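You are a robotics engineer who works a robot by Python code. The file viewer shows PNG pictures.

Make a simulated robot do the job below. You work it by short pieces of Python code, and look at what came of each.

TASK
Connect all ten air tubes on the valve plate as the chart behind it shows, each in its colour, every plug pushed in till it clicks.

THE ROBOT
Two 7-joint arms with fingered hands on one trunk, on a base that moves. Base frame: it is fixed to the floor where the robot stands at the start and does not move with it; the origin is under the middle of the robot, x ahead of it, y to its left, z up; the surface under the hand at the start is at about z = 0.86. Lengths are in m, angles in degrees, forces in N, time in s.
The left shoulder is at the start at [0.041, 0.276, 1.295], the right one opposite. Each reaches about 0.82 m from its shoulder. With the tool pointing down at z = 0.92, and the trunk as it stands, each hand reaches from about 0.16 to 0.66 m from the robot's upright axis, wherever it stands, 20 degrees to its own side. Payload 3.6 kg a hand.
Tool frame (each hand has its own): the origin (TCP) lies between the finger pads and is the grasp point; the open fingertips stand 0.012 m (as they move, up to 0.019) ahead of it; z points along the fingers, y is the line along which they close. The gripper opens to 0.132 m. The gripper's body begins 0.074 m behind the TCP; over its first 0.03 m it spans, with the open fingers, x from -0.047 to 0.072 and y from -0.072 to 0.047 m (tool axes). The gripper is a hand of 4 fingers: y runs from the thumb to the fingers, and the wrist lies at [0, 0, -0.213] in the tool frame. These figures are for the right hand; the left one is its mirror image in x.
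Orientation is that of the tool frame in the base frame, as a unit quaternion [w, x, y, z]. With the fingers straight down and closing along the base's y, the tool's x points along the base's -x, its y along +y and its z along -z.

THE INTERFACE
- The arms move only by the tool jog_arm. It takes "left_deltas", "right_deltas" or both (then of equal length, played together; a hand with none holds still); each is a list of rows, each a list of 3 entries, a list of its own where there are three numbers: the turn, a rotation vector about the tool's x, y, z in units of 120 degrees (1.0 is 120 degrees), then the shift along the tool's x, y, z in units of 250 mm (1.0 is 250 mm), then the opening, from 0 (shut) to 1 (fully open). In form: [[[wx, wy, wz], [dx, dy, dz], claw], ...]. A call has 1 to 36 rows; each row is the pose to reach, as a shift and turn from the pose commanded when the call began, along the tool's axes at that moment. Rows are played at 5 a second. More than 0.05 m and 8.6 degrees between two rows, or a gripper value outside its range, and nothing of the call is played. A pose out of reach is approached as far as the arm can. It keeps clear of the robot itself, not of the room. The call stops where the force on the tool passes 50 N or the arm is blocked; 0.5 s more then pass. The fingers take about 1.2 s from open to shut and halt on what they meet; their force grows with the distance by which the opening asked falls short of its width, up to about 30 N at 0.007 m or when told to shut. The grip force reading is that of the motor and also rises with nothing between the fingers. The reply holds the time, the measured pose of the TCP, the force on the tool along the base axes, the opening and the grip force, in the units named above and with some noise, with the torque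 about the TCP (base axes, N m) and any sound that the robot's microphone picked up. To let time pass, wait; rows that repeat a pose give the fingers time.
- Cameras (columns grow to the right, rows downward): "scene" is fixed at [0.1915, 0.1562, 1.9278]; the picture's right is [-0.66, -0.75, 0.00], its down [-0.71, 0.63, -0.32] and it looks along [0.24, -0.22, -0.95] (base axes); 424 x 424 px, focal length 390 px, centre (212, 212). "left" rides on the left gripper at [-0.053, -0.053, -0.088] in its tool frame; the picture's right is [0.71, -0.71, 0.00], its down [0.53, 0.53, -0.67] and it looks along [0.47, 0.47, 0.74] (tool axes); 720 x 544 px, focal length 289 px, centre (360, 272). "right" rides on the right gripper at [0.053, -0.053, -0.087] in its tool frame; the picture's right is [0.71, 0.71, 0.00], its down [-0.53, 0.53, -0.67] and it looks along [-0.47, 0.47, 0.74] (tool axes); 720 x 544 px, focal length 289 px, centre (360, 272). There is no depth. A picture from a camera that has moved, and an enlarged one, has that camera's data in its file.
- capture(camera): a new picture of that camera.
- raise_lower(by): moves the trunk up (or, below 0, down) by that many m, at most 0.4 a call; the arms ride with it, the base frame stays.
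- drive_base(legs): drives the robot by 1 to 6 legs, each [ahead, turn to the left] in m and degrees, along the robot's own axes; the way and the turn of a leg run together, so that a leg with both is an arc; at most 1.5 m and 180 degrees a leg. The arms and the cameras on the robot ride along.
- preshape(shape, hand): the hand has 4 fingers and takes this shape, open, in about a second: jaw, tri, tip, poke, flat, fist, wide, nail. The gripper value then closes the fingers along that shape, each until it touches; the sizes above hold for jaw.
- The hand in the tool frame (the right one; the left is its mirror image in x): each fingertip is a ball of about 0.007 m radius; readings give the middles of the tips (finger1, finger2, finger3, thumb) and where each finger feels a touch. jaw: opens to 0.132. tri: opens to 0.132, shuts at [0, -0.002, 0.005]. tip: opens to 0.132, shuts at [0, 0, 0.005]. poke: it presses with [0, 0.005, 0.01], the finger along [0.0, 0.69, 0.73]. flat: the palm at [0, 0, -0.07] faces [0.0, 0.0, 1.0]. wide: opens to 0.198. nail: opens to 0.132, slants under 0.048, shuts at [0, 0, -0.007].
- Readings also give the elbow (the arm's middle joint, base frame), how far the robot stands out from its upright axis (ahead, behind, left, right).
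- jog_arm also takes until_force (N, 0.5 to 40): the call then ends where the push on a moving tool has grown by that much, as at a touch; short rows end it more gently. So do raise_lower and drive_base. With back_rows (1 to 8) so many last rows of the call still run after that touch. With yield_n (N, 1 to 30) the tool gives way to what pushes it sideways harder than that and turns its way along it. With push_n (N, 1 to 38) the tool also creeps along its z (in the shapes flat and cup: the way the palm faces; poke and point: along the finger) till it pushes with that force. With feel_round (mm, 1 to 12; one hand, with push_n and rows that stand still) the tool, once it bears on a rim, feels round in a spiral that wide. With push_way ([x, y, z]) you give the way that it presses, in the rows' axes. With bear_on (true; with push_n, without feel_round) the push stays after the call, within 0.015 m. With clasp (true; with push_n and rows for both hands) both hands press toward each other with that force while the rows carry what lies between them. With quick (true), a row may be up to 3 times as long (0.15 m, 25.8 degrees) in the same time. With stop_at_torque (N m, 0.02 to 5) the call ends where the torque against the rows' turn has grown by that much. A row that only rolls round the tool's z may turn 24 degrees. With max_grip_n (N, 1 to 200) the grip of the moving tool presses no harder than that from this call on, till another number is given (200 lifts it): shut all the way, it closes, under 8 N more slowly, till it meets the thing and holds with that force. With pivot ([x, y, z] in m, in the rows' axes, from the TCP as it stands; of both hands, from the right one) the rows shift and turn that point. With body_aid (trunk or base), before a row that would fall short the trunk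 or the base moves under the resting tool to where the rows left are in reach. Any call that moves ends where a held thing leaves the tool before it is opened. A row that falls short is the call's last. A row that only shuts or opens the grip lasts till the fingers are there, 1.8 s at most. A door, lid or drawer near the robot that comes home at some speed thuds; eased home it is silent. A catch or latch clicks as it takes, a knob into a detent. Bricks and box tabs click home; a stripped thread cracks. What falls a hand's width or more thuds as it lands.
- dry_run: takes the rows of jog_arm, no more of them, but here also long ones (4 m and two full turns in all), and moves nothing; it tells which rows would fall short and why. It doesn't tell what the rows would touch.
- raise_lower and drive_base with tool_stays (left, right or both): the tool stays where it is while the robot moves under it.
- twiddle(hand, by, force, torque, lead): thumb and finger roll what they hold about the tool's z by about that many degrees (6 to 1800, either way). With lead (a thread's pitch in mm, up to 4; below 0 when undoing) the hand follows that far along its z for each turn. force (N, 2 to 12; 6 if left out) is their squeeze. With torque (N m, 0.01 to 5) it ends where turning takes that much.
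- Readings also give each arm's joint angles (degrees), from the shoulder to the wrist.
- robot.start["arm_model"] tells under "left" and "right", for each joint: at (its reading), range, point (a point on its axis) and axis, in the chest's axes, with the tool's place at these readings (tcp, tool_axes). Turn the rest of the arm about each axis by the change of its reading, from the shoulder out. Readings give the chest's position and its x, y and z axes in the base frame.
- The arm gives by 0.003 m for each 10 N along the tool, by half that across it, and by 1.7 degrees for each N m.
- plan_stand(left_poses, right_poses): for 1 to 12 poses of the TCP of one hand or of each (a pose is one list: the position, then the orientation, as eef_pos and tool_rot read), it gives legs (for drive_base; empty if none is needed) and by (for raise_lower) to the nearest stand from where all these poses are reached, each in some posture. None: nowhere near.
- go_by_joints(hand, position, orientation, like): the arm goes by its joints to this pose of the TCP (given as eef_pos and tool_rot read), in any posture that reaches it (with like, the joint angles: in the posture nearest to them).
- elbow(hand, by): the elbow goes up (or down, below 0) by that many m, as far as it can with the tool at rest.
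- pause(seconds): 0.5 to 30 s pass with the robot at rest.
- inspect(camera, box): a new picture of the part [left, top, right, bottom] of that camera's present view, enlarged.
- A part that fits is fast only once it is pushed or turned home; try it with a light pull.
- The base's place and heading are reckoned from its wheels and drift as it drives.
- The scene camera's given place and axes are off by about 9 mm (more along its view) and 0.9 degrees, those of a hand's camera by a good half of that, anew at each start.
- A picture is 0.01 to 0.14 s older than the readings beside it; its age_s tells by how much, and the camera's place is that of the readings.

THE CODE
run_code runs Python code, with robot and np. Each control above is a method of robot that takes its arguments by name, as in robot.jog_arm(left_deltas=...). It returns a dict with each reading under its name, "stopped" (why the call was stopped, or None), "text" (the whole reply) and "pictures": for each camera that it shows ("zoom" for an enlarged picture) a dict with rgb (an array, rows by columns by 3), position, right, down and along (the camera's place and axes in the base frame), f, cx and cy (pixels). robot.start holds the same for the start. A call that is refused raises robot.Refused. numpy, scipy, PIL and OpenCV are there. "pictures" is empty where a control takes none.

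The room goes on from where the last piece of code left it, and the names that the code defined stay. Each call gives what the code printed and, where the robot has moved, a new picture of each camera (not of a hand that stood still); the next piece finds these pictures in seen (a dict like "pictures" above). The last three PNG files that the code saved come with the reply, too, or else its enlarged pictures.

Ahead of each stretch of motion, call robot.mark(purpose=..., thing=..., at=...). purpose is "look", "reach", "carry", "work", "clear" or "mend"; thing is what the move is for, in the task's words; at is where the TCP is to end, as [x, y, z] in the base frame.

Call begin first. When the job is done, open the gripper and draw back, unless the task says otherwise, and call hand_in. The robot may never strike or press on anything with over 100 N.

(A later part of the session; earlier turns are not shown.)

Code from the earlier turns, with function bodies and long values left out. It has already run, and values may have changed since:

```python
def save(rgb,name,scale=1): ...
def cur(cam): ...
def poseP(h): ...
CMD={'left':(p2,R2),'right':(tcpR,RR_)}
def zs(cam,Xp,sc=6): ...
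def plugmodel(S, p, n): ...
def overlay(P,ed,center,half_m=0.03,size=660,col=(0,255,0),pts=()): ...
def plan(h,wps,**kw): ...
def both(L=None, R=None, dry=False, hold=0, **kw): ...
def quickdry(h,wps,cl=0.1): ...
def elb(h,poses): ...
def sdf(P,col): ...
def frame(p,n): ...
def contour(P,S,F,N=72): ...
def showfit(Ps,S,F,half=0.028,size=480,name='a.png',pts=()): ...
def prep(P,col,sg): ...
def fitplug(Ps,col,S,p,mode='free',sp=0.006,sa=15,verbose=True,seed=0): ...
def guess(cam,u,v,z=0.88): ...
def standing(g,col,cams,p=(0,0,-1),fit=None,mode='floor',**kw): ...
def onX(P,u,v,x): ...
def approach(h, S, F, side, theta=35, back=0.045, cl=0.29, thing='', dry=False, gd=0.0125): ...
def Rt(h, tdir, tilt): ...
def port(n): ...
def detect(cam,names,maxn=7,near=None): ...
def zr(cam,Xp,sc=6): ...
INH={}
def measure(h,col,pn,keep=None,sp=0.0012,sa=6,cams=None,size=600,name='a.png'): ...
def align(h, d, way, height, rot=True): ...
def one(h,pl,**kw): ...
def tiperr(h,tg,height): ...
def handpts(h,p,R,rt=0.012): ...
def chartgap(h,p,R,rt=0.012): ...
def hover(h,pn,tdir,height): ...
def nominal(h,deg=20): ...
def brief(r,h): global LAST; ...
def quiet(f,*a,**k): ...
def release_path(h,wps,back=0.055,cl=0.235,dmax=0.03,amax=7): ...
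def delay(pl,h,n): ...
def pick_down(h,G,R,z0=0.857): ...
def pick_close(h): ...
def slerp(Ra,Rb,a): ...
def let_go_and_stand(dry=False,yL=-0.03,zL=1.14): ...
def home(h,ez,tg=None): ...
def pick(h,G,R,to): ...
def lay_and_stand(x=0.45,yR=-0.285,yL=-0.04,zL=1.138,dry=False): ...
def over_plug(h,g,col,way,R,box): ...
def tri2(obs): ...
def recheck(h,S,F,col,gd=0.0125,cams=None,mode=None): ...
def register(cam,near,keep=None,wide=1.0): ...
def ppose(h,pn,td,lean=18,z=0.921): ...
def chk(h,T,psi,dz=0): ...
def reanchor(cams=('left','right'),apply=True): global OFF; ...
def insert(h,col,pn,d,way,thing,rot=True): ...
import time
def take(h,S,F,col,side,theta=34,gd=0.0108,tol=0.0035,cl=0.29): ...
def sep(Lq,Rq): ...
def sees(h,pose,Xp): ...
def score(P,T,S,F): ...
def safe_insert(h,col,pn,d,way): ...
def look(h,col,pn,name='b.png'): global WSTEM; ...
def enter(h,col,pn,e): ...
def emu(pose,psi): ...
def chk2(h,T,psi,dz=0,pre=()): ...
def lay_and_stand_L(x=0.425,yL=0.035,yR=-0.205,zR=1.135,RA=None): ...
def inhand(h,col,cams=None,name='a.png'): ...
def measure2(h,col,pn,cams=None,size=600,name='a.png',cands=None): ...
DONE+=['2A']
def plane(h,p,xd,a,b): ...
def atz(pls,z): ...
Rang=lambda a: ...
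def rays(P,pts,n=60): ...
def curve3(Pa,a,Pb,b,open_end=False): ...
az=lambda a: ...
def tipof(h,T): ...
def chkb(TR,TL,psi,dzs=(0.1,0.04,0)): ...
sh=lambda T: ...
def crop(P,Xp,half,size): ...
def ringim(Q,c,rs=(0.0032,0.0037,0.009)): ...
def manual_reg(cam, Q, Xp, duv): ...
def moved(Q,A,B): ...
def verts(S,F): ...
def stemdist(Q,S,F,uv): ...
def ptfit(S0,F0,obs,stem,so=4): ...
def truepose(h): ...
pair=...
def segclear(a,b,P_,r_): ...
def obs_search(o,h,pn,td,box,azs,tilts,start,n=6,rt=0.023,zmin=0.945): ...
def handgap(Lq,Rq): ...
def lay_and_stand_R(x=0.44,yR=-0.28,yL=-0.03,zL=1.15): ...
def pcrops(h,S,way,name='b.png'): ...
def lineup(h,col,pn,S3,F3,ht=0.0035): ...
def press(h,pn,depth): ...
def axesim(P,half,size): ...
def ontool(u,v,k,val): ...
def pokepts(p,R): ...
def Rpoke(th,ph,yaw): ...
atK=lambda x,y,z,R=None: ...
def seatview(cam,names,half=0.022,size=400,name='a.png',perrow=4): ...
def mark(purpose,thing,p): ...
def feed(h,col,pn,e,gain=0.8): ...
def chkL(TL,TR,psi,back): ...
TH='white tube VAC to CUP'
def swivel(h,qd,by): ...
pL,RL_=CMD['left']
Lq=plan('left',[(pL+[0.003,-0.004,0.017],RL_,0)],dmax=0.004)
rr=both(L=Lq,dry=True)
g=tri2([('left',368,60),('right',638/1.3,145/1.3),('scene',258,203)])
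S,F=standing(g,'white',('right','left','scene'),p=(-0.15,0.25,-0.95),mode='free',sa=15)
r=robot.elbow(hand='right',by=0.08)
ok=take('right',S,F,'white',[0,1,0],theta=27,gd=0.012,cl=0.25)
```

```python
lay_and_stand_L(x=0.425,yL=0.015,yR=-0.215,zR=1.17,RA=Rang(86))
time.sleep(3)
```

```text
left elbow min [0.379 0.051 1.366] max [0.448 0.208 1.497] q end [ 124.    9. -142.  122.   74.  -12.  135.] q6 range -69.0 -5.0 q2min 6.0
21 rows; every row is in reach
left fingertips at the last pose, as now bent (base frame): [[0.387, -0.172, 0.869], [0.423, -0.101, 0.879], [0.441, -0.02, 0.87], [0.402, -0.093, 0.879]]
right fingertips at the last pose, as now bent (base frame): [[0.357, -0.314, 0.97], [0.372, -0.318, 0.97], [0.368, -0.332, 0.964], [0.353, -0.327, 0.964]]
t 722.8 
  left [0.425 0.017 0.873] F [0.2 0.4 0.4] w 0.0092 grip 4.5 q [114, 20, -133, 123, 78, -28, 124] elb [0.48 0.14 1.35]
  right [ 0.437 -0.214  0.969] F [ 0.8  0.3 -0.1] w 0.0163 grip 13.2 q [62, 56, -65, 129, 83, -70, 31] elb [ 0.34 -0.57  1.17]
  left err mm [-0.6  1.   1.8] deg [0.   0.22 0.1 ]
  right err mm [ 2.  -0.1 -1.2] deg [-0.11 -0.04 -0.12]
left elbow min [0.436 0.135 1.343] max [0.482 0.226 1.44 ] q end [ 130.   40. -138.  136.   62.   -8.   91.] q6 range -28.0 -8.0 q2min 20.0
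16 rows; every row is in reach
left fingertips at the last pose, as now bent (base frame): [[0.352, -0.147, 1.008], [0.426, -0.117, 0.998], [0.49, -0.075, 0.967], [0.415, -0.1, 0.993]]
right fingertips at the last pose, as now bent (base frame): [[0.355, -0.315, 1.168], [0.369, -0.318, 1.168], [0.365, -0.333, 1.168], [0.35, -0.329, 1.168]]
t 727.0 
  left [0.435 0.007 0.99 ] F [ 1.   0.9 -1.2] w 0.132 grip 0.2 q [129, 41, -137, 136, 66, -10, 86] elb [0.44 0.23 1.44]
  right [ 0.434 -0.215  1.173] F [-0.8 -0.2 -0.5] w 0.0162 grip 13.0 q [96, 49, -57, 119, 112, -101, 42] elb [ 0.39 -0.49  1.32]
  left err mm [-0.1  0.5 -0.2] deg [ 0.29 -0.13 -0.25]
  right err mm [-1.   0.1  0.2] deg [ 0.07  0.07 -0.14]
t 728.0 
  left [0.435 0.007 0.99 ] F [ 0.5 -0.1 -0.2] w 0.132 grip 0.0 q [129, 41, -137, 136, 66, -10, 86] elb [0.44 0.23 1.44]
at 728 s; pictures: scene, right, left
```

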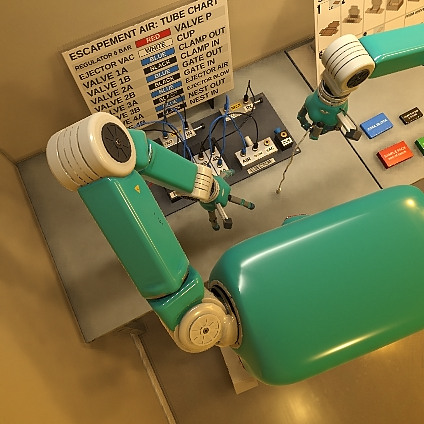

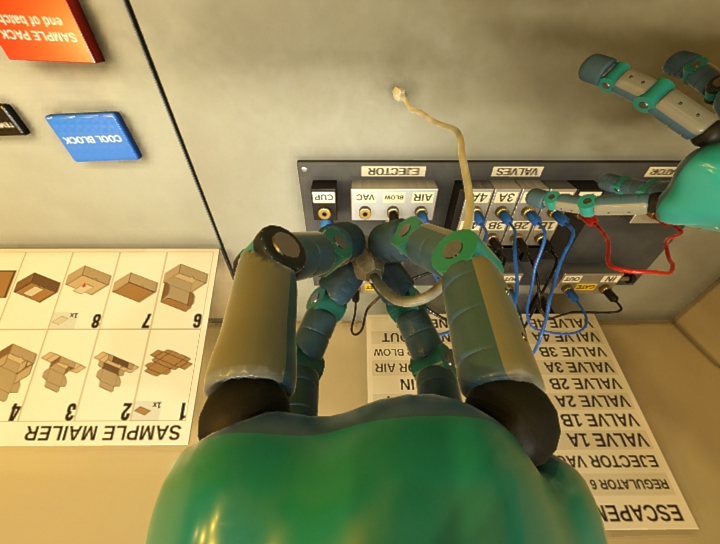

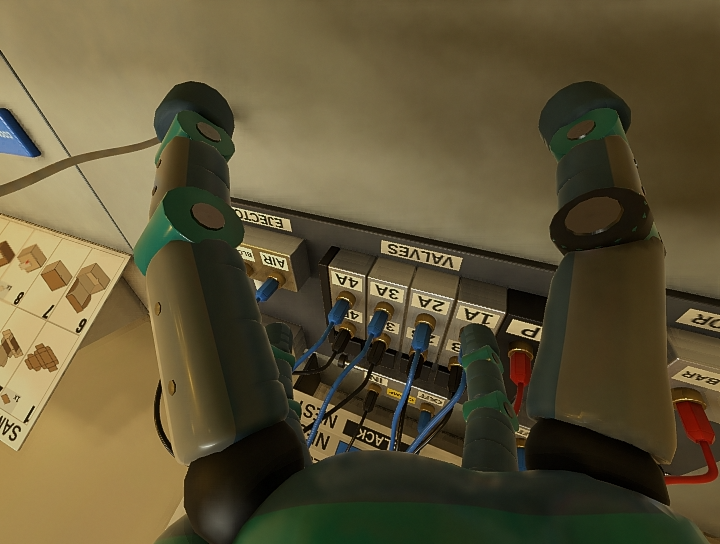

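```python
g=tri2([('right',399,94),('scene',279,191)]); print(g, guess('right',399,94))
S,F=standing(guess('right',399,94),'white',('right','scene'),p=(0,-0.15,-1),mode='floor',sa=15)
Ps=[zs(c,g,6) for c in ('right','scene')]; save(np.hstack([crop(P,g,0.05,500)['rgb'] for P in Ps]),'b.png')
approach('left',S,F,[0,-1,0],theta=31,gd=0.012,cl=0.26,dry=True)
```

```text
[ 0.4201 -0.172   0.8814] [ 0.421  -0.1716  0.88  ]
score 74 shoulder [ 0.4212 -0.1725  0.8702] way [ 0.0231 -0.1215 -0.9923] tip [ 0.4214 -0.1737  0.8603]
left elbow min [0.442 0.186 1.215] max [0.509 0.237 1.432] q end [  89.   23. -109.  114.   34.  -30.  103.] q6 range -30.0 -11.0 q2min 23.0
tool z [ 0.0183 -0.6153 -0.7881]
17 rows; every row is in reach
left fingertips at the last pose, as now bent (base frame): [[0.298, -0.303, 0.912], [0.398, -0.33, 0.915], [0.421, -0.252, 0.851], [0.321, -0.225, 0.849]]
at 728 s; pictures: scene, a.png, b.png
```

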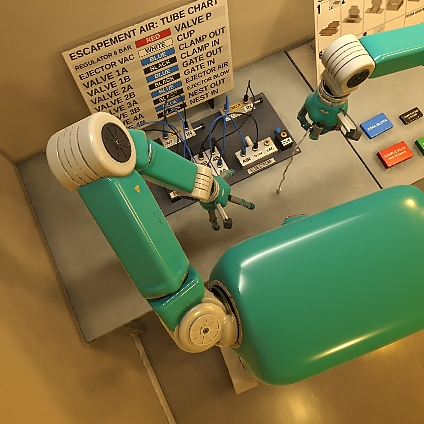

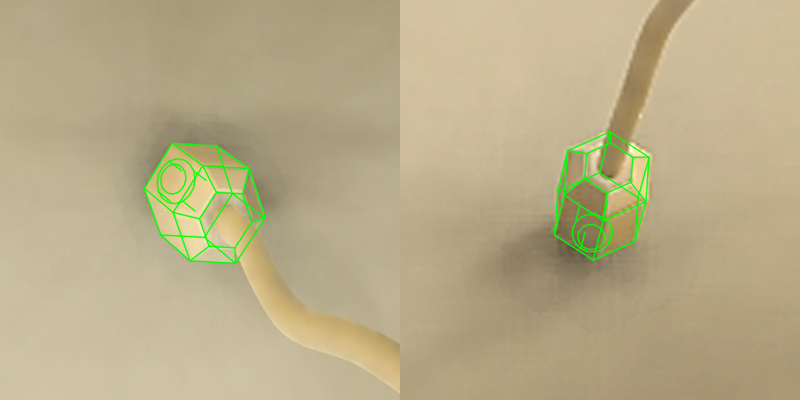

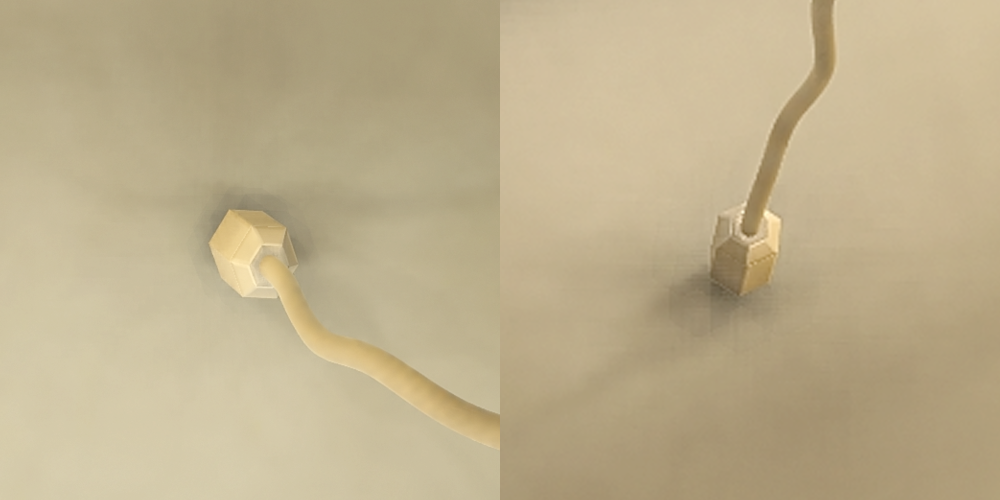

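```python
ok=take('left',S,F,'white',[0,-1,0],theta=32,gd=0.012,cl=0.26); print(ok)
```

```text
left elbow min [0.442 0.191 1.209] max [0.509 0.24  1.431] q end [  87.   24. -108.  114.   33.  -30.  103.] q6 range -30.0 -11.0 q2min 24.0
tool z [ 0.0181 -0.629  -0.7772]
17 rows; every row is in reach
left fingertips at the last pose, as now bent (base frame): [[0.298, -0.302, 0.913], [0.398, -0.33, 0.915], [0.42, -0.253, 0.85], [0.321, -0.225, 0.848]]
t 732.1 
  left [ 0.421 -0.167  0.885] F [-0.2  0.1 -0.1] w 0.0344 grip 0.0 q [88, 24, -108, 115, 32, -30, 104] elb [0.51 0.19 1.21]
  left err mm [ 0.2 -0.3 -0.9] deg [-0.2  -0.05  0.02]
[[-0.0239, 0.0, 0.0049], [0.0003, 0.0221, 0.0053], [0.0238, -0.0001, 0.0049], [0.0003, -0.0239, 0.0053]]
score 26 shoulder [ 0.422  -0.1731  0.8702] way [ 0.0216 -0.1325 -0.9909] tip [ 0.4222 -0.1744  0.8603]
grasp point in tool [-0.   0.9  4.4] angle 31.6
t 734.8 
  left [ 0.421 -0.167  0.885] F [-0.5  0.9  0.4] w 0.0171 grip 13.2 q [88, 24, -108, 115, 32, -30, 104] elb [0.51 0.19 1.21]
  left err mm [ 0.3 -0.3 -0.8] deg [-0.19 -0.05  0.03]
[[-0.0097, -0.0008, 0.0032], [0.0003, 0.0092, 0.0031], [0.0109, 0.0002, 0.0031], [0.0001, -0.0114, 0.0032]] [[-0.0057, -0.001, 0.0022], [0.0009, 0.0056, 0.002], [0.0075, 0.0009, 0.0031], [-0.0006, -0.008, 0.0035]]
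True
at 735 s; pictures: scene, left, a.png
```

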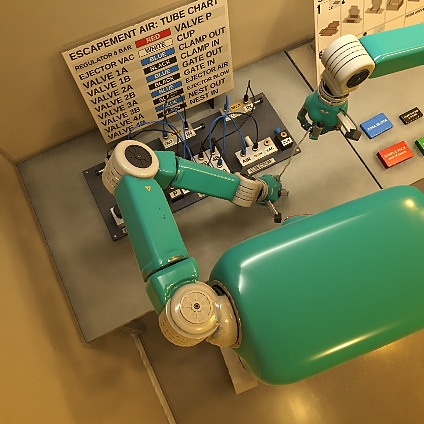

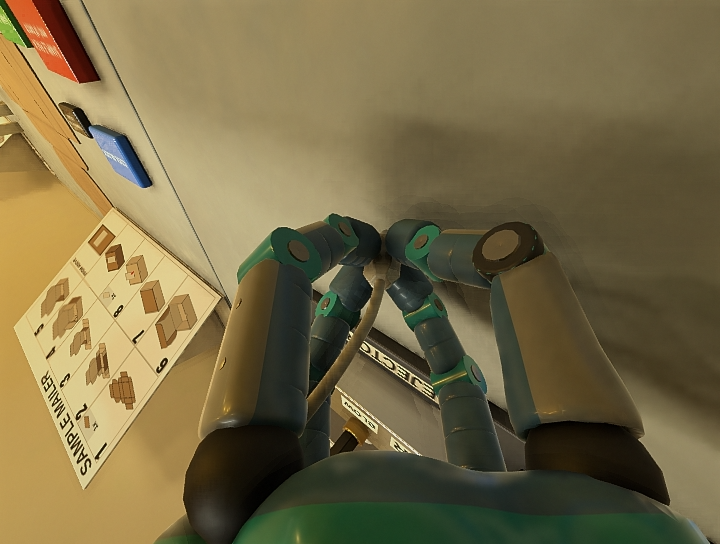

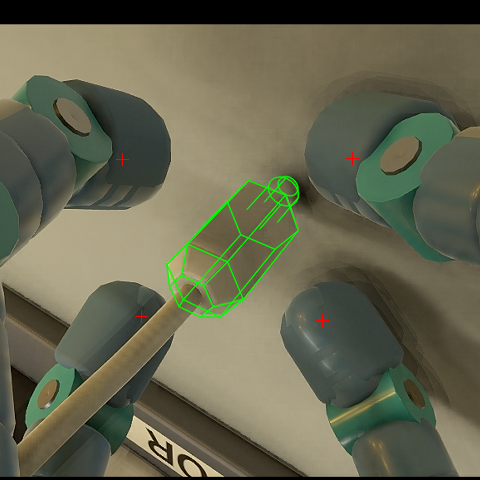

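```python
WSTEM=0
inhand('left','white',('left',),name='a.png'); inhand('right','white',('right',),name='b.png')
for h in ('left','right'):
    St,Ft=INH[h]; print(h,St,Ft[:,0],np.degrees(np.arccos(Ft[2,0])))
CMD['left']=poseP('left'); CMD['right']=poseP('right')
res=obs_search('right','left','VAC',az(-90),(0.50,0.65,-0.45,-0.35,0.96,1.02),(75,90,105,120),(15,25),[(np.array([0.47,-0.32,1.1]),CMD['right'][1],0)],rt=0.012,zmin=0.94)
print(sees('right',CMD['right'],port('VAC')),[o[0] for o in detect('right',['VAC','CUP'])])
```

```text
18.0 [ 0.6 -2.7 14.4] [ 0.04 -0.15  0.99]
17.0 [ 1.7 -2.3 14.1] [ 0.09 -0.14  0.99]
15.0 [ 1.7 -2.5 14.2] [ 0.09 -0.15  0.98]
15.0 [ 2.  -2.6 14.2] [ 0.1  -0.16  0.98]
12.0 [-1.3 -1.9 15.3] [-0.16 -0.09  0.98]
14.0 [-3.1 -4.1 15.1] [-0.24 -0.25  0.94]
16.0 [-3.2 -4.3 15. ] [-0.25 -0.26  0.93]
16.0 [-3.2 -4.5 14.9] [-0.25 -0.26  0.93]
left [ 0.0006 -0.0027  0.0144] [ 0.041  -0.1527  0.9874] 9.096177266271097
right [-0.0032 -0.0043  0.015 ] [-0.2495 -0.2587  0.9332] 21.065673197442067
156
[  0.781   0.625  -0.35    0.96  120.     25.     71.901   0.006   0.085] [540. 191.] elbow [ 0.39 -0.51  1.17] [ 69.  43. -60.  60. 103. -92. -53.]
[  0.762   0.65   -0.35    0.96  105.     15.     69.178   0.004   0.087] [658.  88.] elbow [ 0.39 -0.51  1.18] [ 71.  43. -63.  64.  95. -86. -34.]
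[  0.742   0.65   -0.35    0.96  120.     25.     75.662   0.005   0.099] [567. 157.] elbow [ 0.41 -0.48  1.17] [ 72.  37. -61.  47. 102. -94. -59.]
[  0.741   0.625  -0.375   0.96  105.     25.     70.383   0.005   0.114] [588. 135.] elbow [ 0.37 -0.54  1.17] [ 65.  49. -59.  66. 104. -86. -40.]
[ 0.721  0.625 -0.375  0.96  90.    25.    66.893  0.004  0.108] [620.  45.] elbow [ 0.35 -0.56  1.17] [ 63.  53. -58.  74. 102. -78. -23.]
[ 0.717  0.625 -0.35   0.96  90.    25.    63.984  0.003  0.083] [589.  47.] elbow [ 0.36 -0.55  1.16] [ 63.  52. -58.  76. 101. -78. -19.]
(array([364., 213.]), array([ 0.359, -0.215,  1.258])) ['VAC', 'CUP']
at 735 s; pictures: a.png, b.png
```

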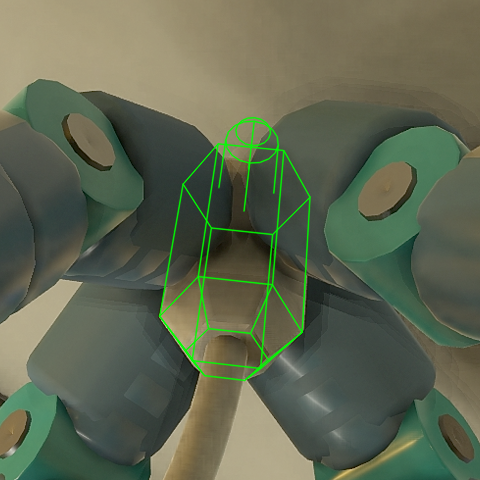

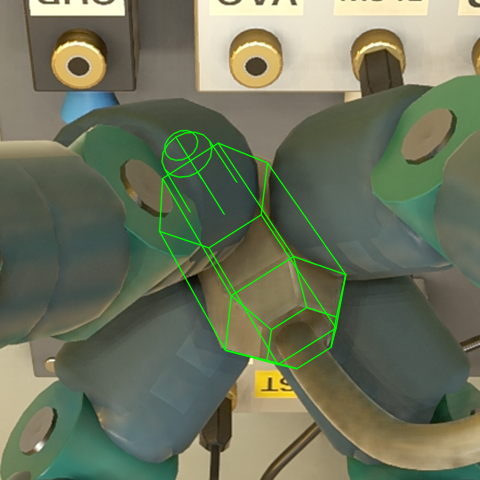

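```python
INH['left']=nominal('left',9)
TL=hover('left','VAC',az(-90),0.032); TR=(np.array([0.615,-0.385,0.972]),Rt('right',az(103),25)); pL,RL_=CMD['left']
Lq=plan('left',[(pL+[0.002,0,0.035],RL_,0),(np.array([0.47,-0.195,0.975]),Rt('left',az(-90),22),0),(np.array([0.545,-0.226,0.99]),TL[1],0),(*TL,0)],dmax=0.012,amax=4)
Rq=plan('right',[(np.array([0.46,-0.315,1.13]),Rt('right',az(90),10),0),(np.array([0.55,-0.385,1.04]),Rt('right',az(98),22),0),(*TR,0)],dmax=0.02,amax=5)
sep(Lq,Rq); o=elb('left',Lq[0]); elb('right',Rq[0]); g=handgap(Lq,Rq); print(sees('right',TR,port('VAC')+[0,0,0.02]),sees('right',TR,port('CUP'))); rr=both(L=Lq,R=Rq,dry=True)
if 'every row' in rr['text'] and max(a[1][1] for a in o)<0.405 and g>0.025:
    mark('carry',TH,TL[0]); r=both(L=Lq,R=Rq,hold=1); time.sleep(0.7)
    WSTEM=1; d,way,S=measure2('left','white','VAC'); Qs=pcrops('left',S,way)
```

```text
sep 0.166 0.283
left elbow min [0.444 0.065 1.213] max [0.509 0.192 1.386] q end [ 108.    8. -107.   66.  123.  -55.   29.] q6 range -56.0 -6.0 q2min 6.0
right elbow min [ 0.293 -0.611  1.171] max [ 0.388 -0.505  1.315] q end [ 64.  52. -57.  71. 104. -86. -37.] q6 range -100.0 -86.0 q2min 51.0
hand gap 0.102 at row 16 of 21
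(array([580., 140.]), array([ 0.55 , -0.438,  1.051])) (array([501., 121.]), array([ 0.55 , -0.438,  1.051]))
21 rows; every row is in reach
left fingertips at the last pose, as now bent (base frame): [[0.477, -0.357, 0.966], [0.49, -0.36, 0.966], [0.495, -0.347, 0.964], [0.48, -0.342, 0.964]]
right fingertips at the last pose, as now bent (base frame): [[0.483, -0.528, 0.973], [0.497, -0.528, 0.974], [0.497, -0.542, 0.967], [0.481, -0.541, 0.967]]
t 739.7 
  left [ 0.562 -0.207  0.968] F [ 0.5 -0.9 -0.8] w 0.0178 grip 13.0 q [108, 8, -108, 67, 124, -54, 29] elb [0.47 0.08 1.3 ]
  right [ 0.615 -0.384  0.973] F [-0.4  0.3 -0.3] w 0.0162 grip 13.4 q [64, 52, -56, 71, 103, -86, -36] elb [ 0.36 -0.55  1.17]
  left err mm [-2.7  0.3 -0.7] deg [ 0.07  0.16 -0.02]
  right err mm [1.1 0.1 1.7] deg [-0.18 -0.18 -0.2 ]
left ports ['VAC', 'CUP'] dv [ 1.1  0.4 -0.1] [-0.03  0.06  0.02] res 0.03
right ports ['VAC', 'CUP'] dv [ 0.6 -0.7 -0.4] [ 0.13  0.09 -0.06] res 0.05
67.0 [-2.1 -0.8 34.7] [ 1.1 -7.6]
65.0 [-3.   1.9 34.5] [-0.8 -1.9]
60.0 [-2.9  2.6 34.4] [-0.7 -0.4]
58.0 [-3.1  0.5 34.7] [-1.1 -5. ]
tip-port mm [-2.1 -0.8 34.7] lean deg [ 1.1 -7.6] in tool [ 0.6 -0.2 14. ] [0.031 0.    1.   ]
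at 740 s; pictures: scene, right, left, a.png, b.png
```

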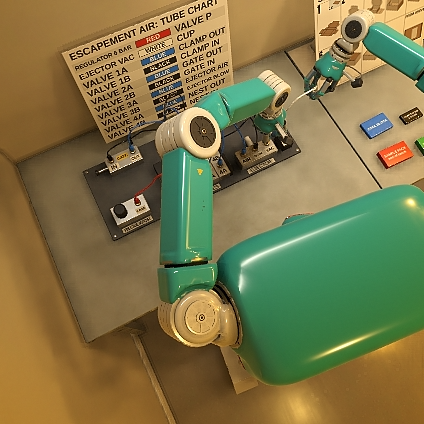

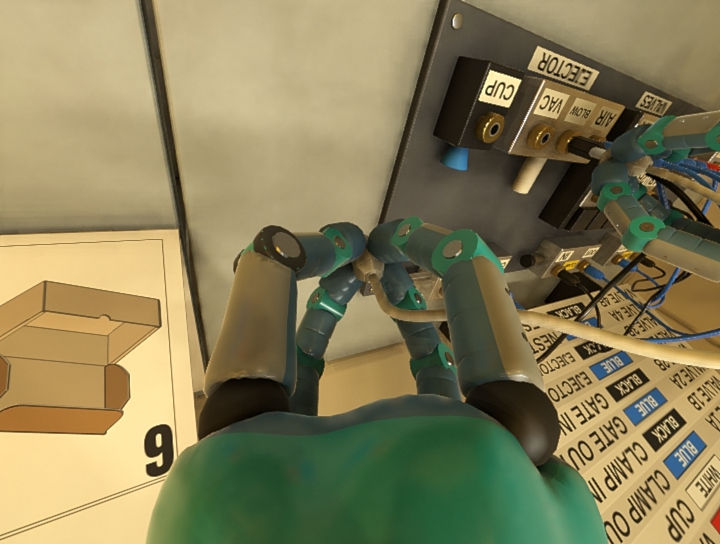

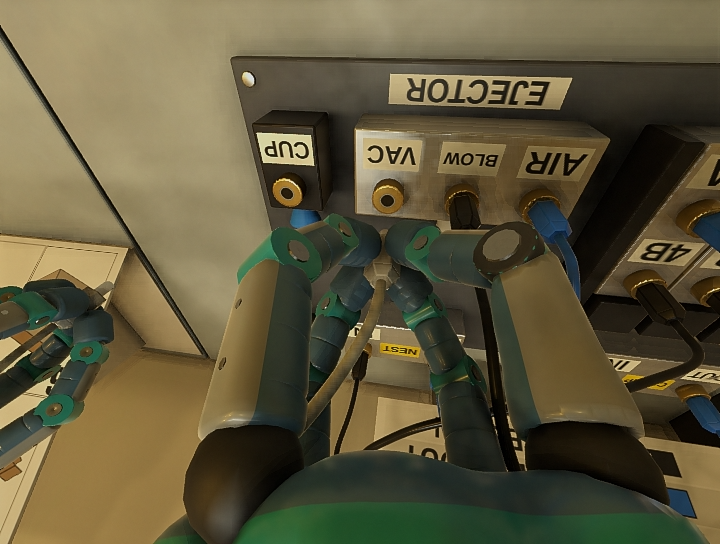

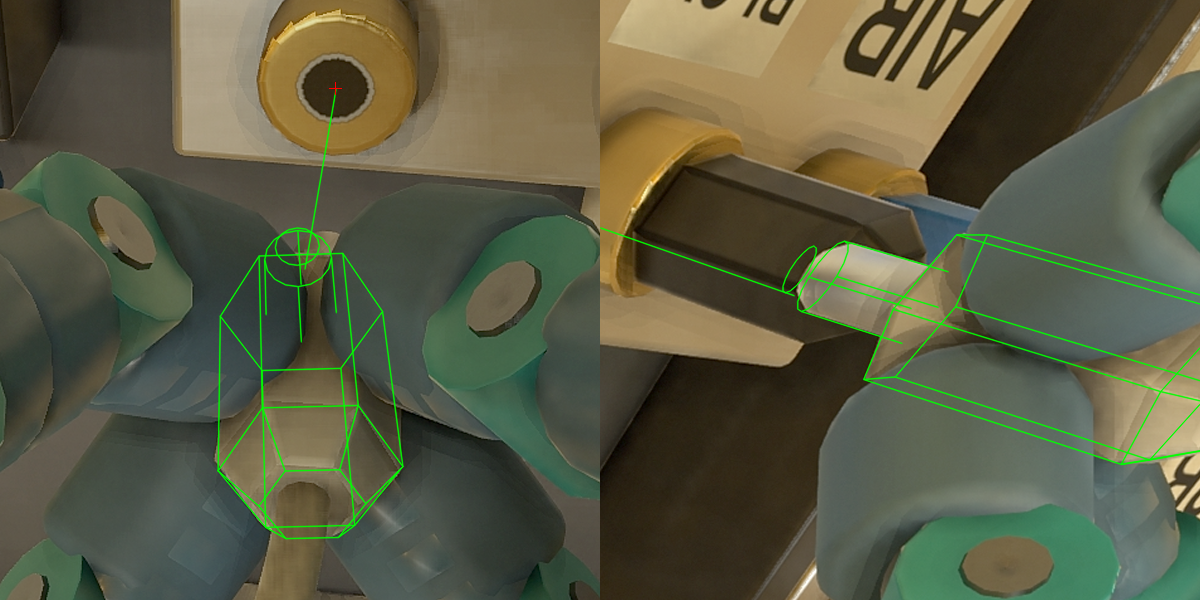

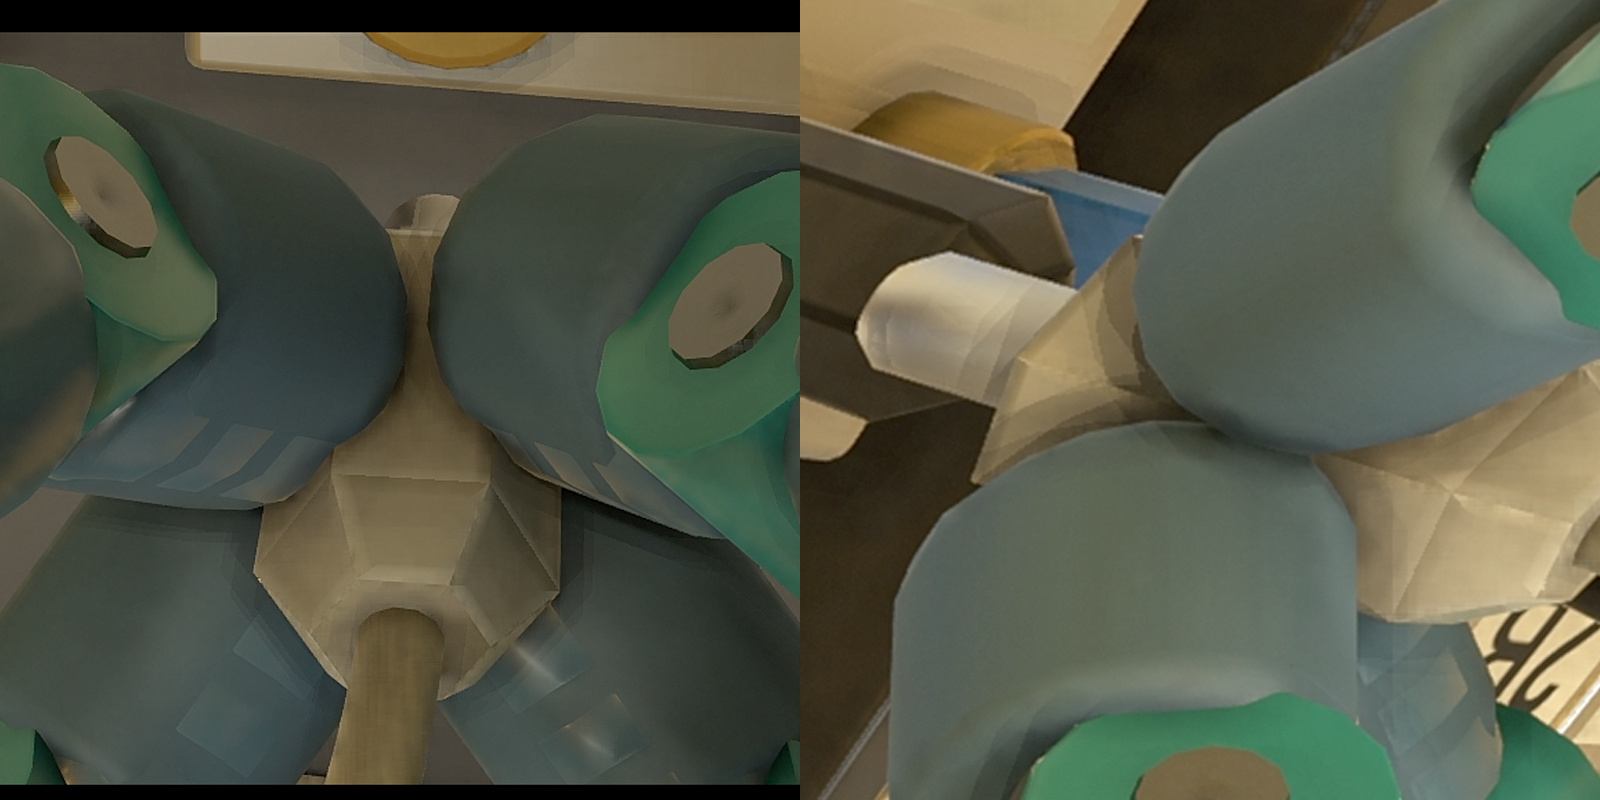

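```python
obs=[(Qs[0],[('B',(333,474)),('B',(490,483)),('B',(255,574)),('B',(560,593)),('C',(358,580)),('C',(452,585)),('C',(315,632)),('C',(492,642))]),
     (Qs[1],[('A',(220,358)),('A',(172,482)),('A',(336,236)),('B',(652,492)),('B',(592,618)),('C',(765,530))])]
stem=[[(386,226),(400,205),(430,195),(458,198)],[(55,332),(72,368),(130,385),(190,404),(100,265),(145,252),(210,270),(268,288),(68,298)]]
p,R=truepose('left'); S3,F3=ptfit(S,R@INH['left'][1],obs,stem); tip=S3+0.01*F3[:,0]; print('tip-port',((tip-port('VAC'))*1000).round(1),'lean',np.degrees(F3[:2,0]).round(1),((S3-p)@R*1000).round(1))
save(np.hstack([overlay(Q,plugmodel(S3,F3[:,0],F3[:,2]),S3-0.006*F3[:,0],0.02,500) for Q in Qs]),'c.png')
```

```text
res [-1  0  0  1  0  0  2 -1  1 -2  2  1 -3  1  0  3 -1  4  1 -1  4  3  1  0 -3 -1  1 -3 -7  0  0  0  0  1  8 -7  1 -2  2  3  0 -2  0  2 -1]
tip-port [-1.9  2.  34.2] lean [ 1.4 -2.1] [ 1.9 -1.4 14.1]
at 740 s; pictures: c.png
```

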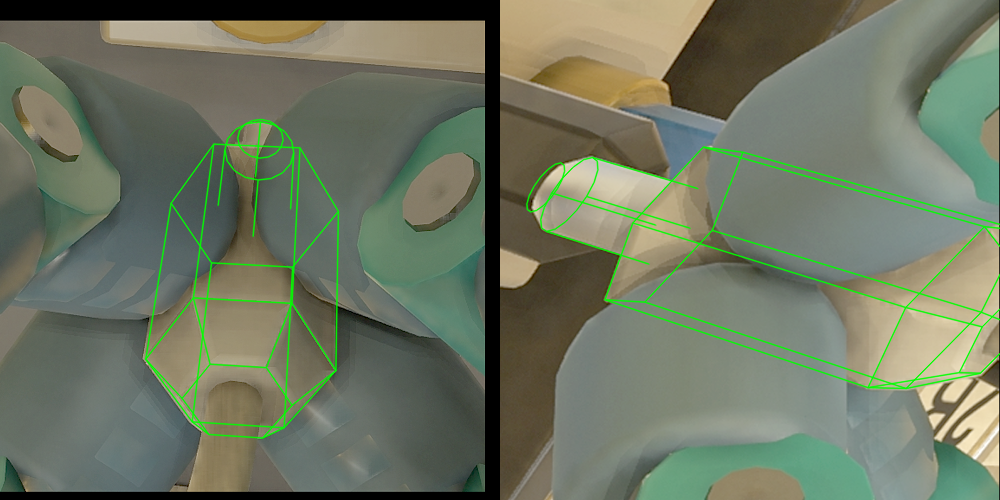

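```python
e=lineup('left','white','VAC',S3,F3); KEEP=((S3-p)@R,R.T@F3); Qs=pair('left','VAC')
```

```text
every row is in reach 0.1592
left elbow min [0.468 0.055 1.251] max [0.472 0.072 1.293] q end [ 102.    1. -110.   58.  123.  -55.   26.] q6 range -57.0 -54.0 q2min 1.0
t 741.6 
  left [ 0.564 -0.21   0.936] F [ 1.  -0.6  0. ] w 0.0178 grip 13.1 q [104, 3, -108, 59, 123, -57, 26] elb [0.47 0.06 1.27]
  left err mm [ 1.1 -0.1  0.6] deg [-0.12  0.04 -0.01]
left ports ['CUP'] dv [ 1.  -0.4 -0.3] [0.01 0.05 0.02] res  | right ports ['VAC', 'CUP'] dv [ 1.   0.  -0.5] [ 0.08  0.16 
tip-port mm [ 0.4 -0.6  3.9] lean deg [ 0.2 -0.5] in tool [ 1.8 -1.2 14. ] [ 0.101 -0.057  0.993]
at 742 s; pictures: scene, left, b.png, a.png
```

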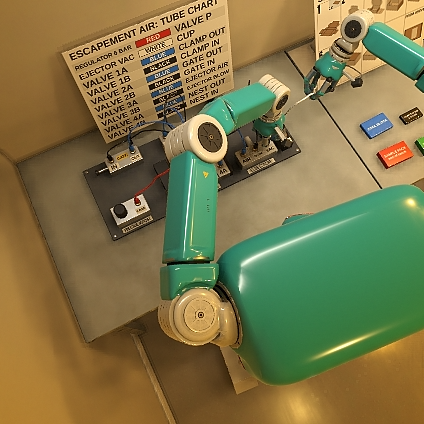

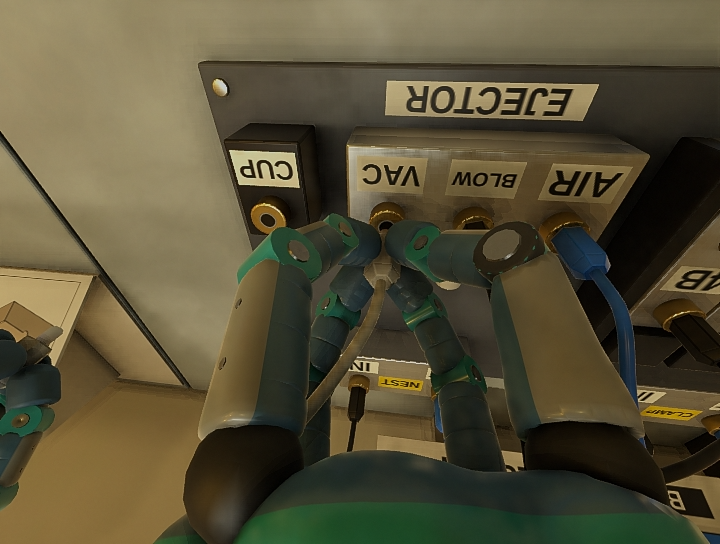

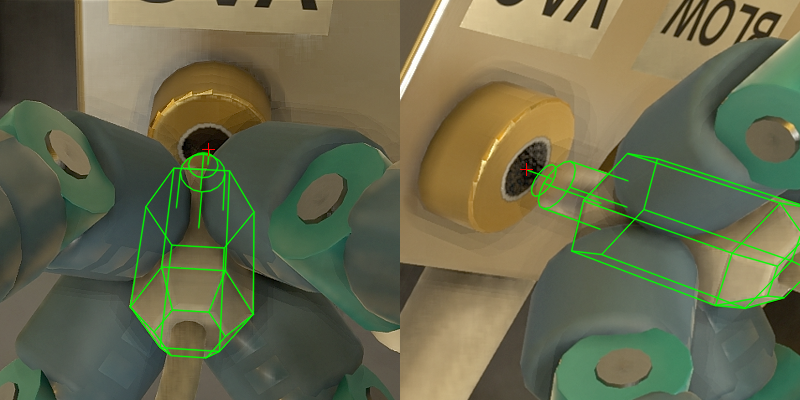

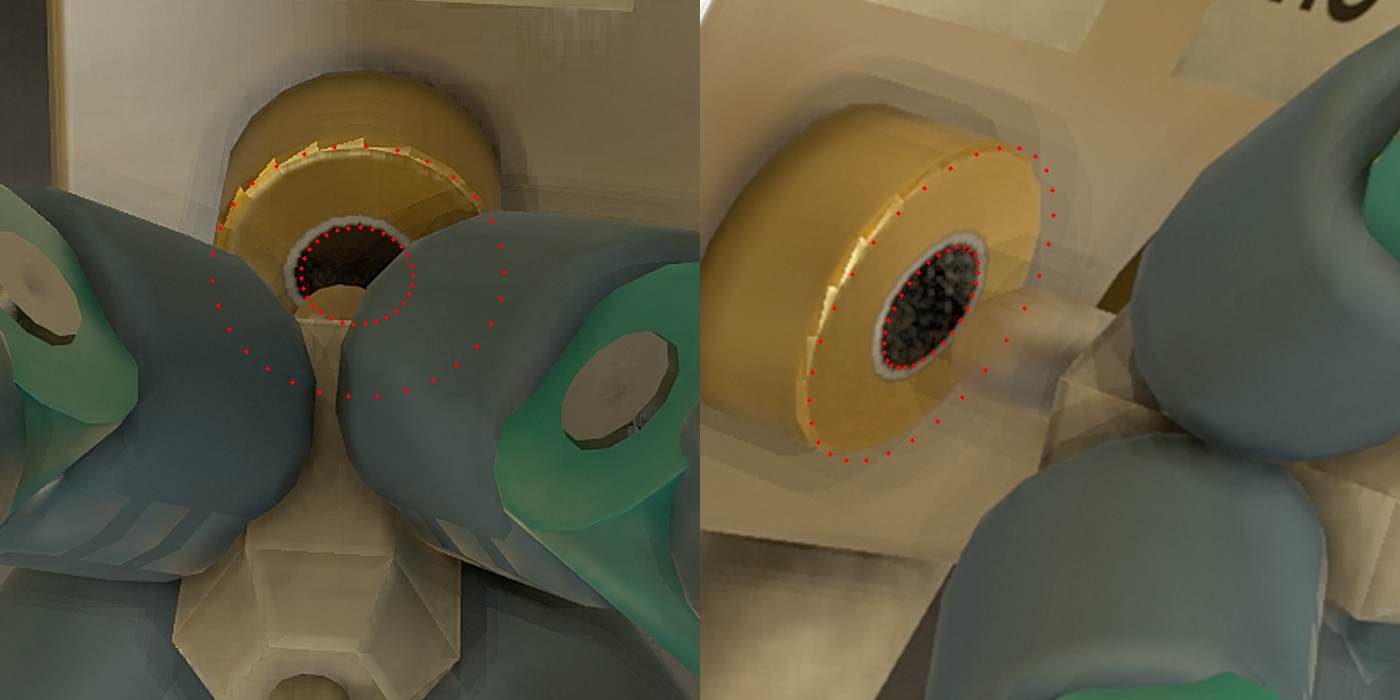

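```python
import inspect as _insp
e=feed('left','white','VAC',e); print(e); Qs=pair('left','VAC')
```

```text
t 743.1 
  left [ 0.565 -0.21   0.931] F [-1.  -0.7  3.4] w 0.0178 grip 13.0 q [105, 3, -110, 59, 125, -56, 26] elb [0.47 0.06 1.27]
  left err mm [0.4 0.3 3.4] deg [-0.05  0.08 -0.13]
left ports ['CUP'] dv [ 1.2  0.2 -0.1] [-0.02  0.07  0.02] r | right ports ['CUP'] dv [ 1.1  0.1 -0.5] [ 0.08  0.16 -0.01] 
tip-port mm [-0.1  0.2 -2.8] lean deg [-0.9 -1.1] in tool [ 1.7 -0.9 14.7] [ 0.08  -0.062  0.995]
[-0.0001  0.0002 -0.0028]
at 743 s; pictures: scene, left, b.png, a.png
```

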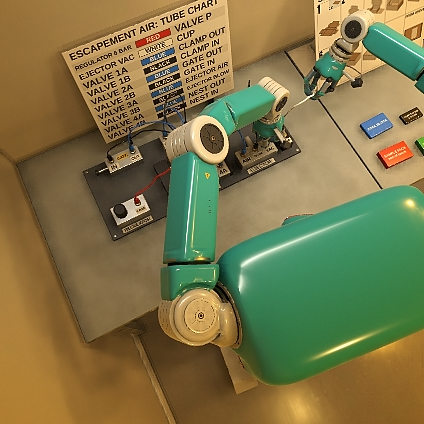

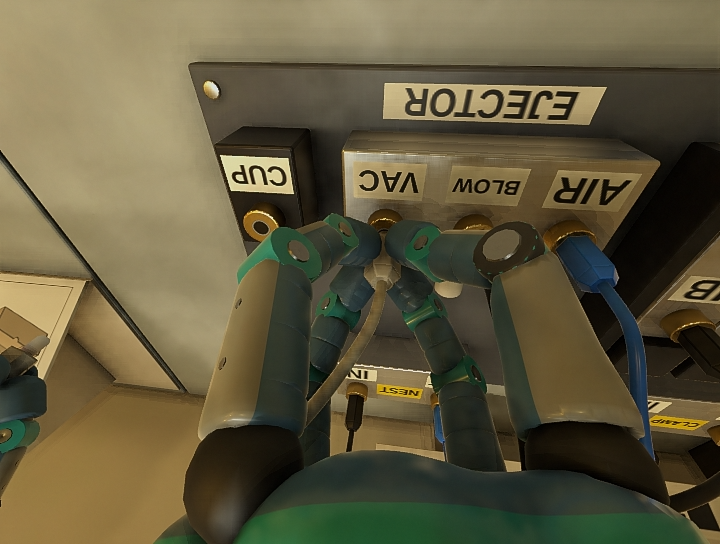

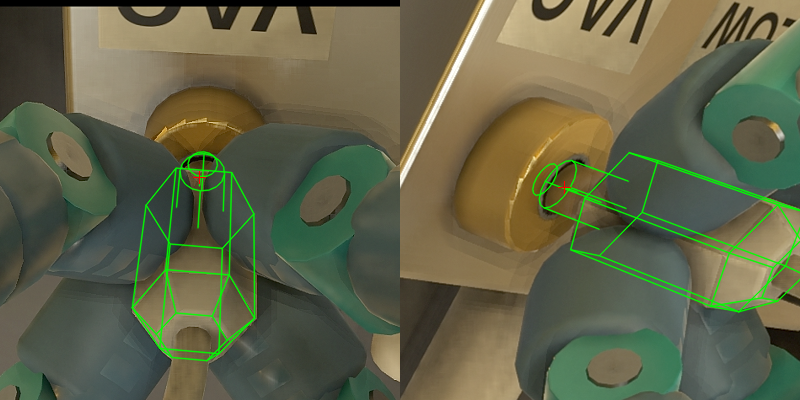

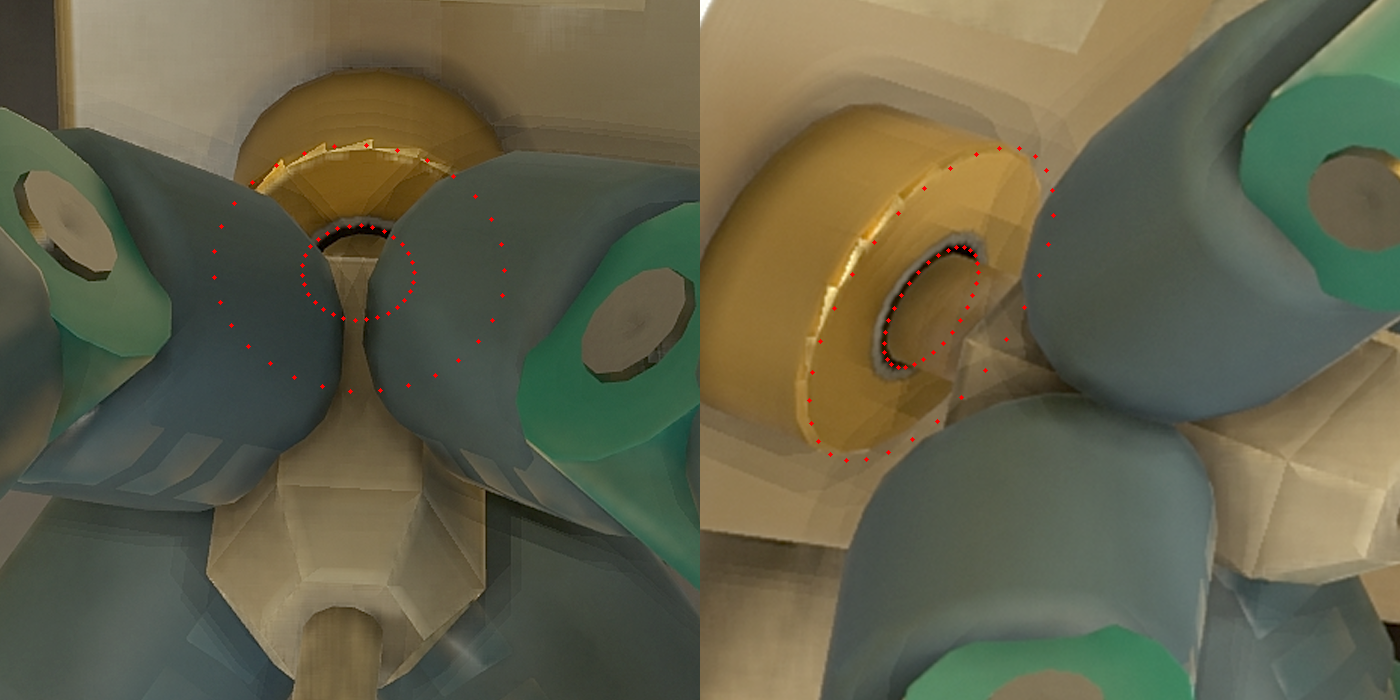

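```python
ok=press('left','VAC',0.0028); Qs=pair('left','VAC')
```

```text
t 744.8  heard: snap
  left [ 0.565 -0.211  0.922] F [-2.9  1.6 17.5] w 0.0187 grip 13.3 q [103, 2, -110, 58, 124, -55, 26] elb [0.47 0.06 1.26]
  left err mm [ 1.9 -0.3  8.5] deg [-0.28 -0.25  0.04]
SNAP
at 745 s; pictures: scene, left, a.png
```

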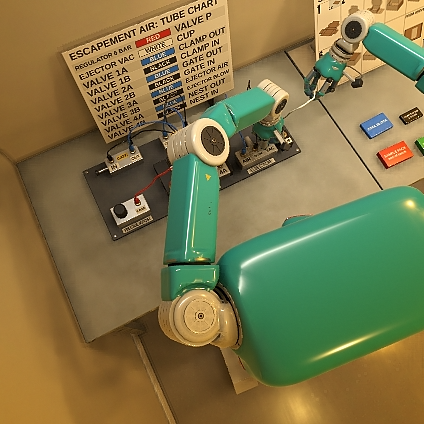

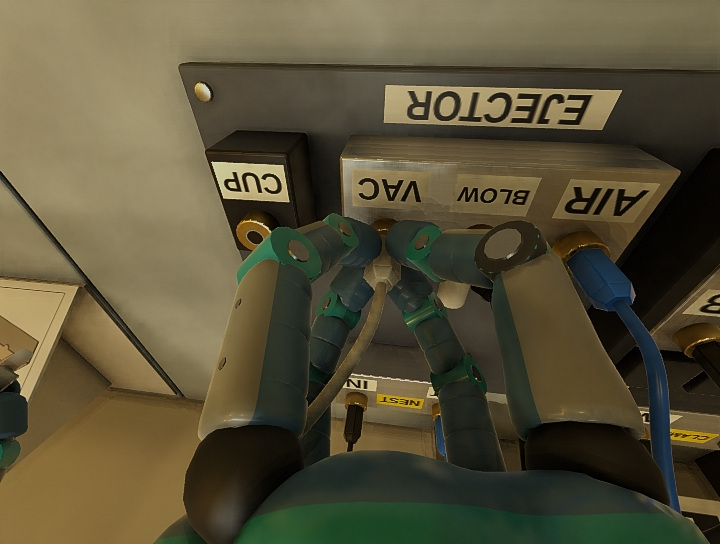

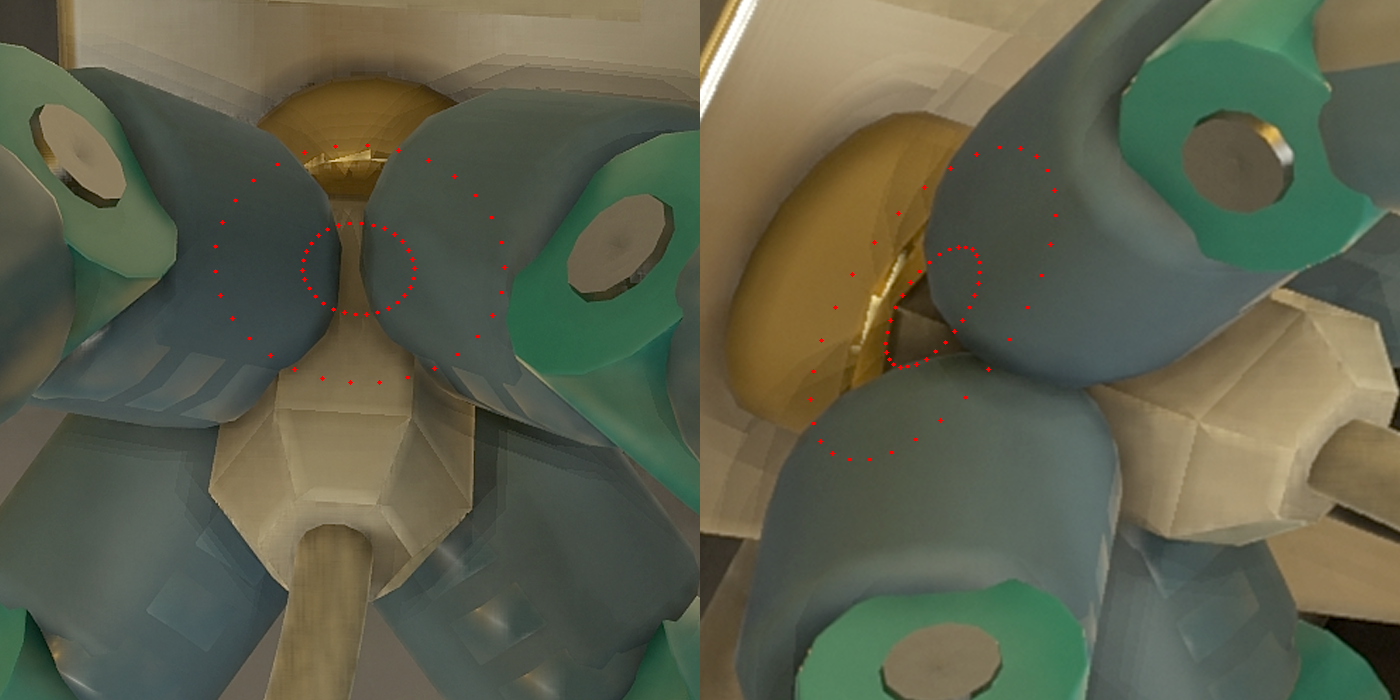

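```python
DONE.append('VAC')
print(INH['right'])
r=robot.capture(camera='right'); save(r['pictures']['right']['rgb'],'a.png')
```

```text
(array([-0.0032, -0.0043,  0.015 ]), array([[-0.2495,  0.8994, -0.3589],
       [-0.2587,  0.2952,  0.9197],
       [ 0.9332,  0.3223,  0.159 ]]))
at 745 s; pictures: a.png
```

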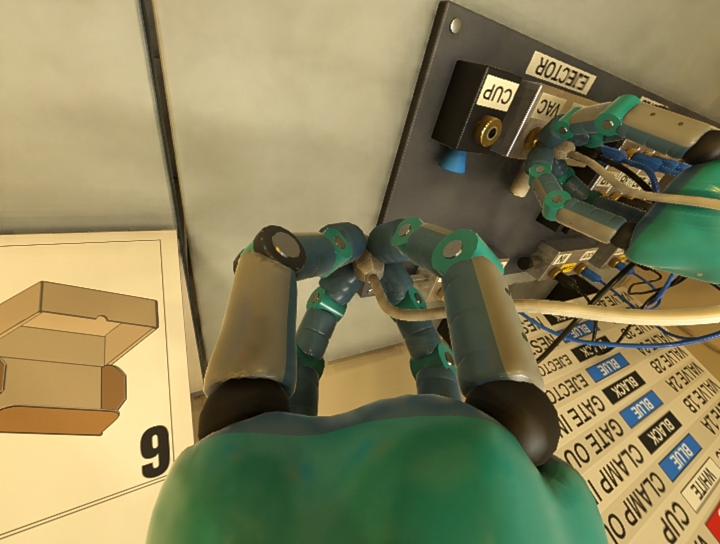

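```python
pl,Rl=poseP('left'); print(pl,Rl.round(2))
start=[(pl+[0,0,0.15],Rl,0.2)]
res=obs_search('left','right','CUP',az(88),(0.42,0.50,-0.19,-0.09,0.97,1.02),(-50,-65,-80),(20,30,40),start,n=8)
for a in (80,90,100):
    T=hover('right','CUP',az(a),0.03); print(a,T[0],T[1][:,2].round(2),quickdry('right',[T,hover('right','CUP',az(a),-0.019)]))
```

```text
[ 0.564  -0.2113  0.9216] [[ 0.7   0.71 -0.02]
 [ 0.7  -0.7  -0.12]
 [-0.1   0.07 -0.99]]
200
[  0.71    0.495  -0.09    0.97  -80.     40.     61.665   0.006   0.132] [231. 182.] elbow [0.44 0.12 1.41] [ 130.   18. -146.  122.  128.   28.   43.]
[  0.649   0.47   -0.09    0.97  -65.     40.     56.71    0.007   0.14 ] [213. 147.] elbow [ 0.2  -0.11  1.27] [ 167.  -50. -163.  129.  145.   79.  107.]
[  0.623   0.47   -0.115   0.97  -65.     40.     53.249   0.006   0.118] [232. 166.] elbow [ 0.29 -0.05  1.39] [ 153.  -19. -154.  127.  143.   53.   79.]
[  0.607   0.47   -0.09    0.97  -65.     30.     54.327   0.006   0.138] [167. 158.] elbow [ 0.33 -0.    1.43] [ 149.   -5. -150.  126.  135.   33.   74.]
[  0.585   0.495  -0.14    0.97  -65.     40.     50.338   0.005   0.084] [251. 162.] elbow [ 0.36 -0.    1.41] [ 143.   -4. -148.  120.  146.   37.   63.]
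[  0.574   0.445  -0.115   0.97  -65.     40.     52.373   0.007   0.127] [233. 188.] elbow [ 0.14 -0.1   1.23] [ 195.  -57. -142.  128.  148.   80.  119.]
[  0.568   0.495  -0.09    0.97  -50.     30.     52.127   0.004   0.121] [135.  42.] elbow [ 0.28 -0.05  1.4 ] [ 156.  -17. -154.  123.  136.   36.   99.]
[  0.559   0.47   -0.09    0.97  -50.     30.     50.973   0.005   0.131] [136.  79.] elbow [ 0.27 -0.05  1.41] [ 159.  -16. -149.  127.  142.   36.   95.]
80 [ 0.5635 -0.2675  0.9651] [ 0.07  0.35 -0.93] every row is in reach
90 [ 0.5636 -0.2673  0.9651] [ 0.01  0.36 -0.93] every row is in reach
100 [ 0.5636 -0.2672  0.9651] [-0.06  0.36 -0.93] every row is in reach
at 745 s; pictures: scene
```

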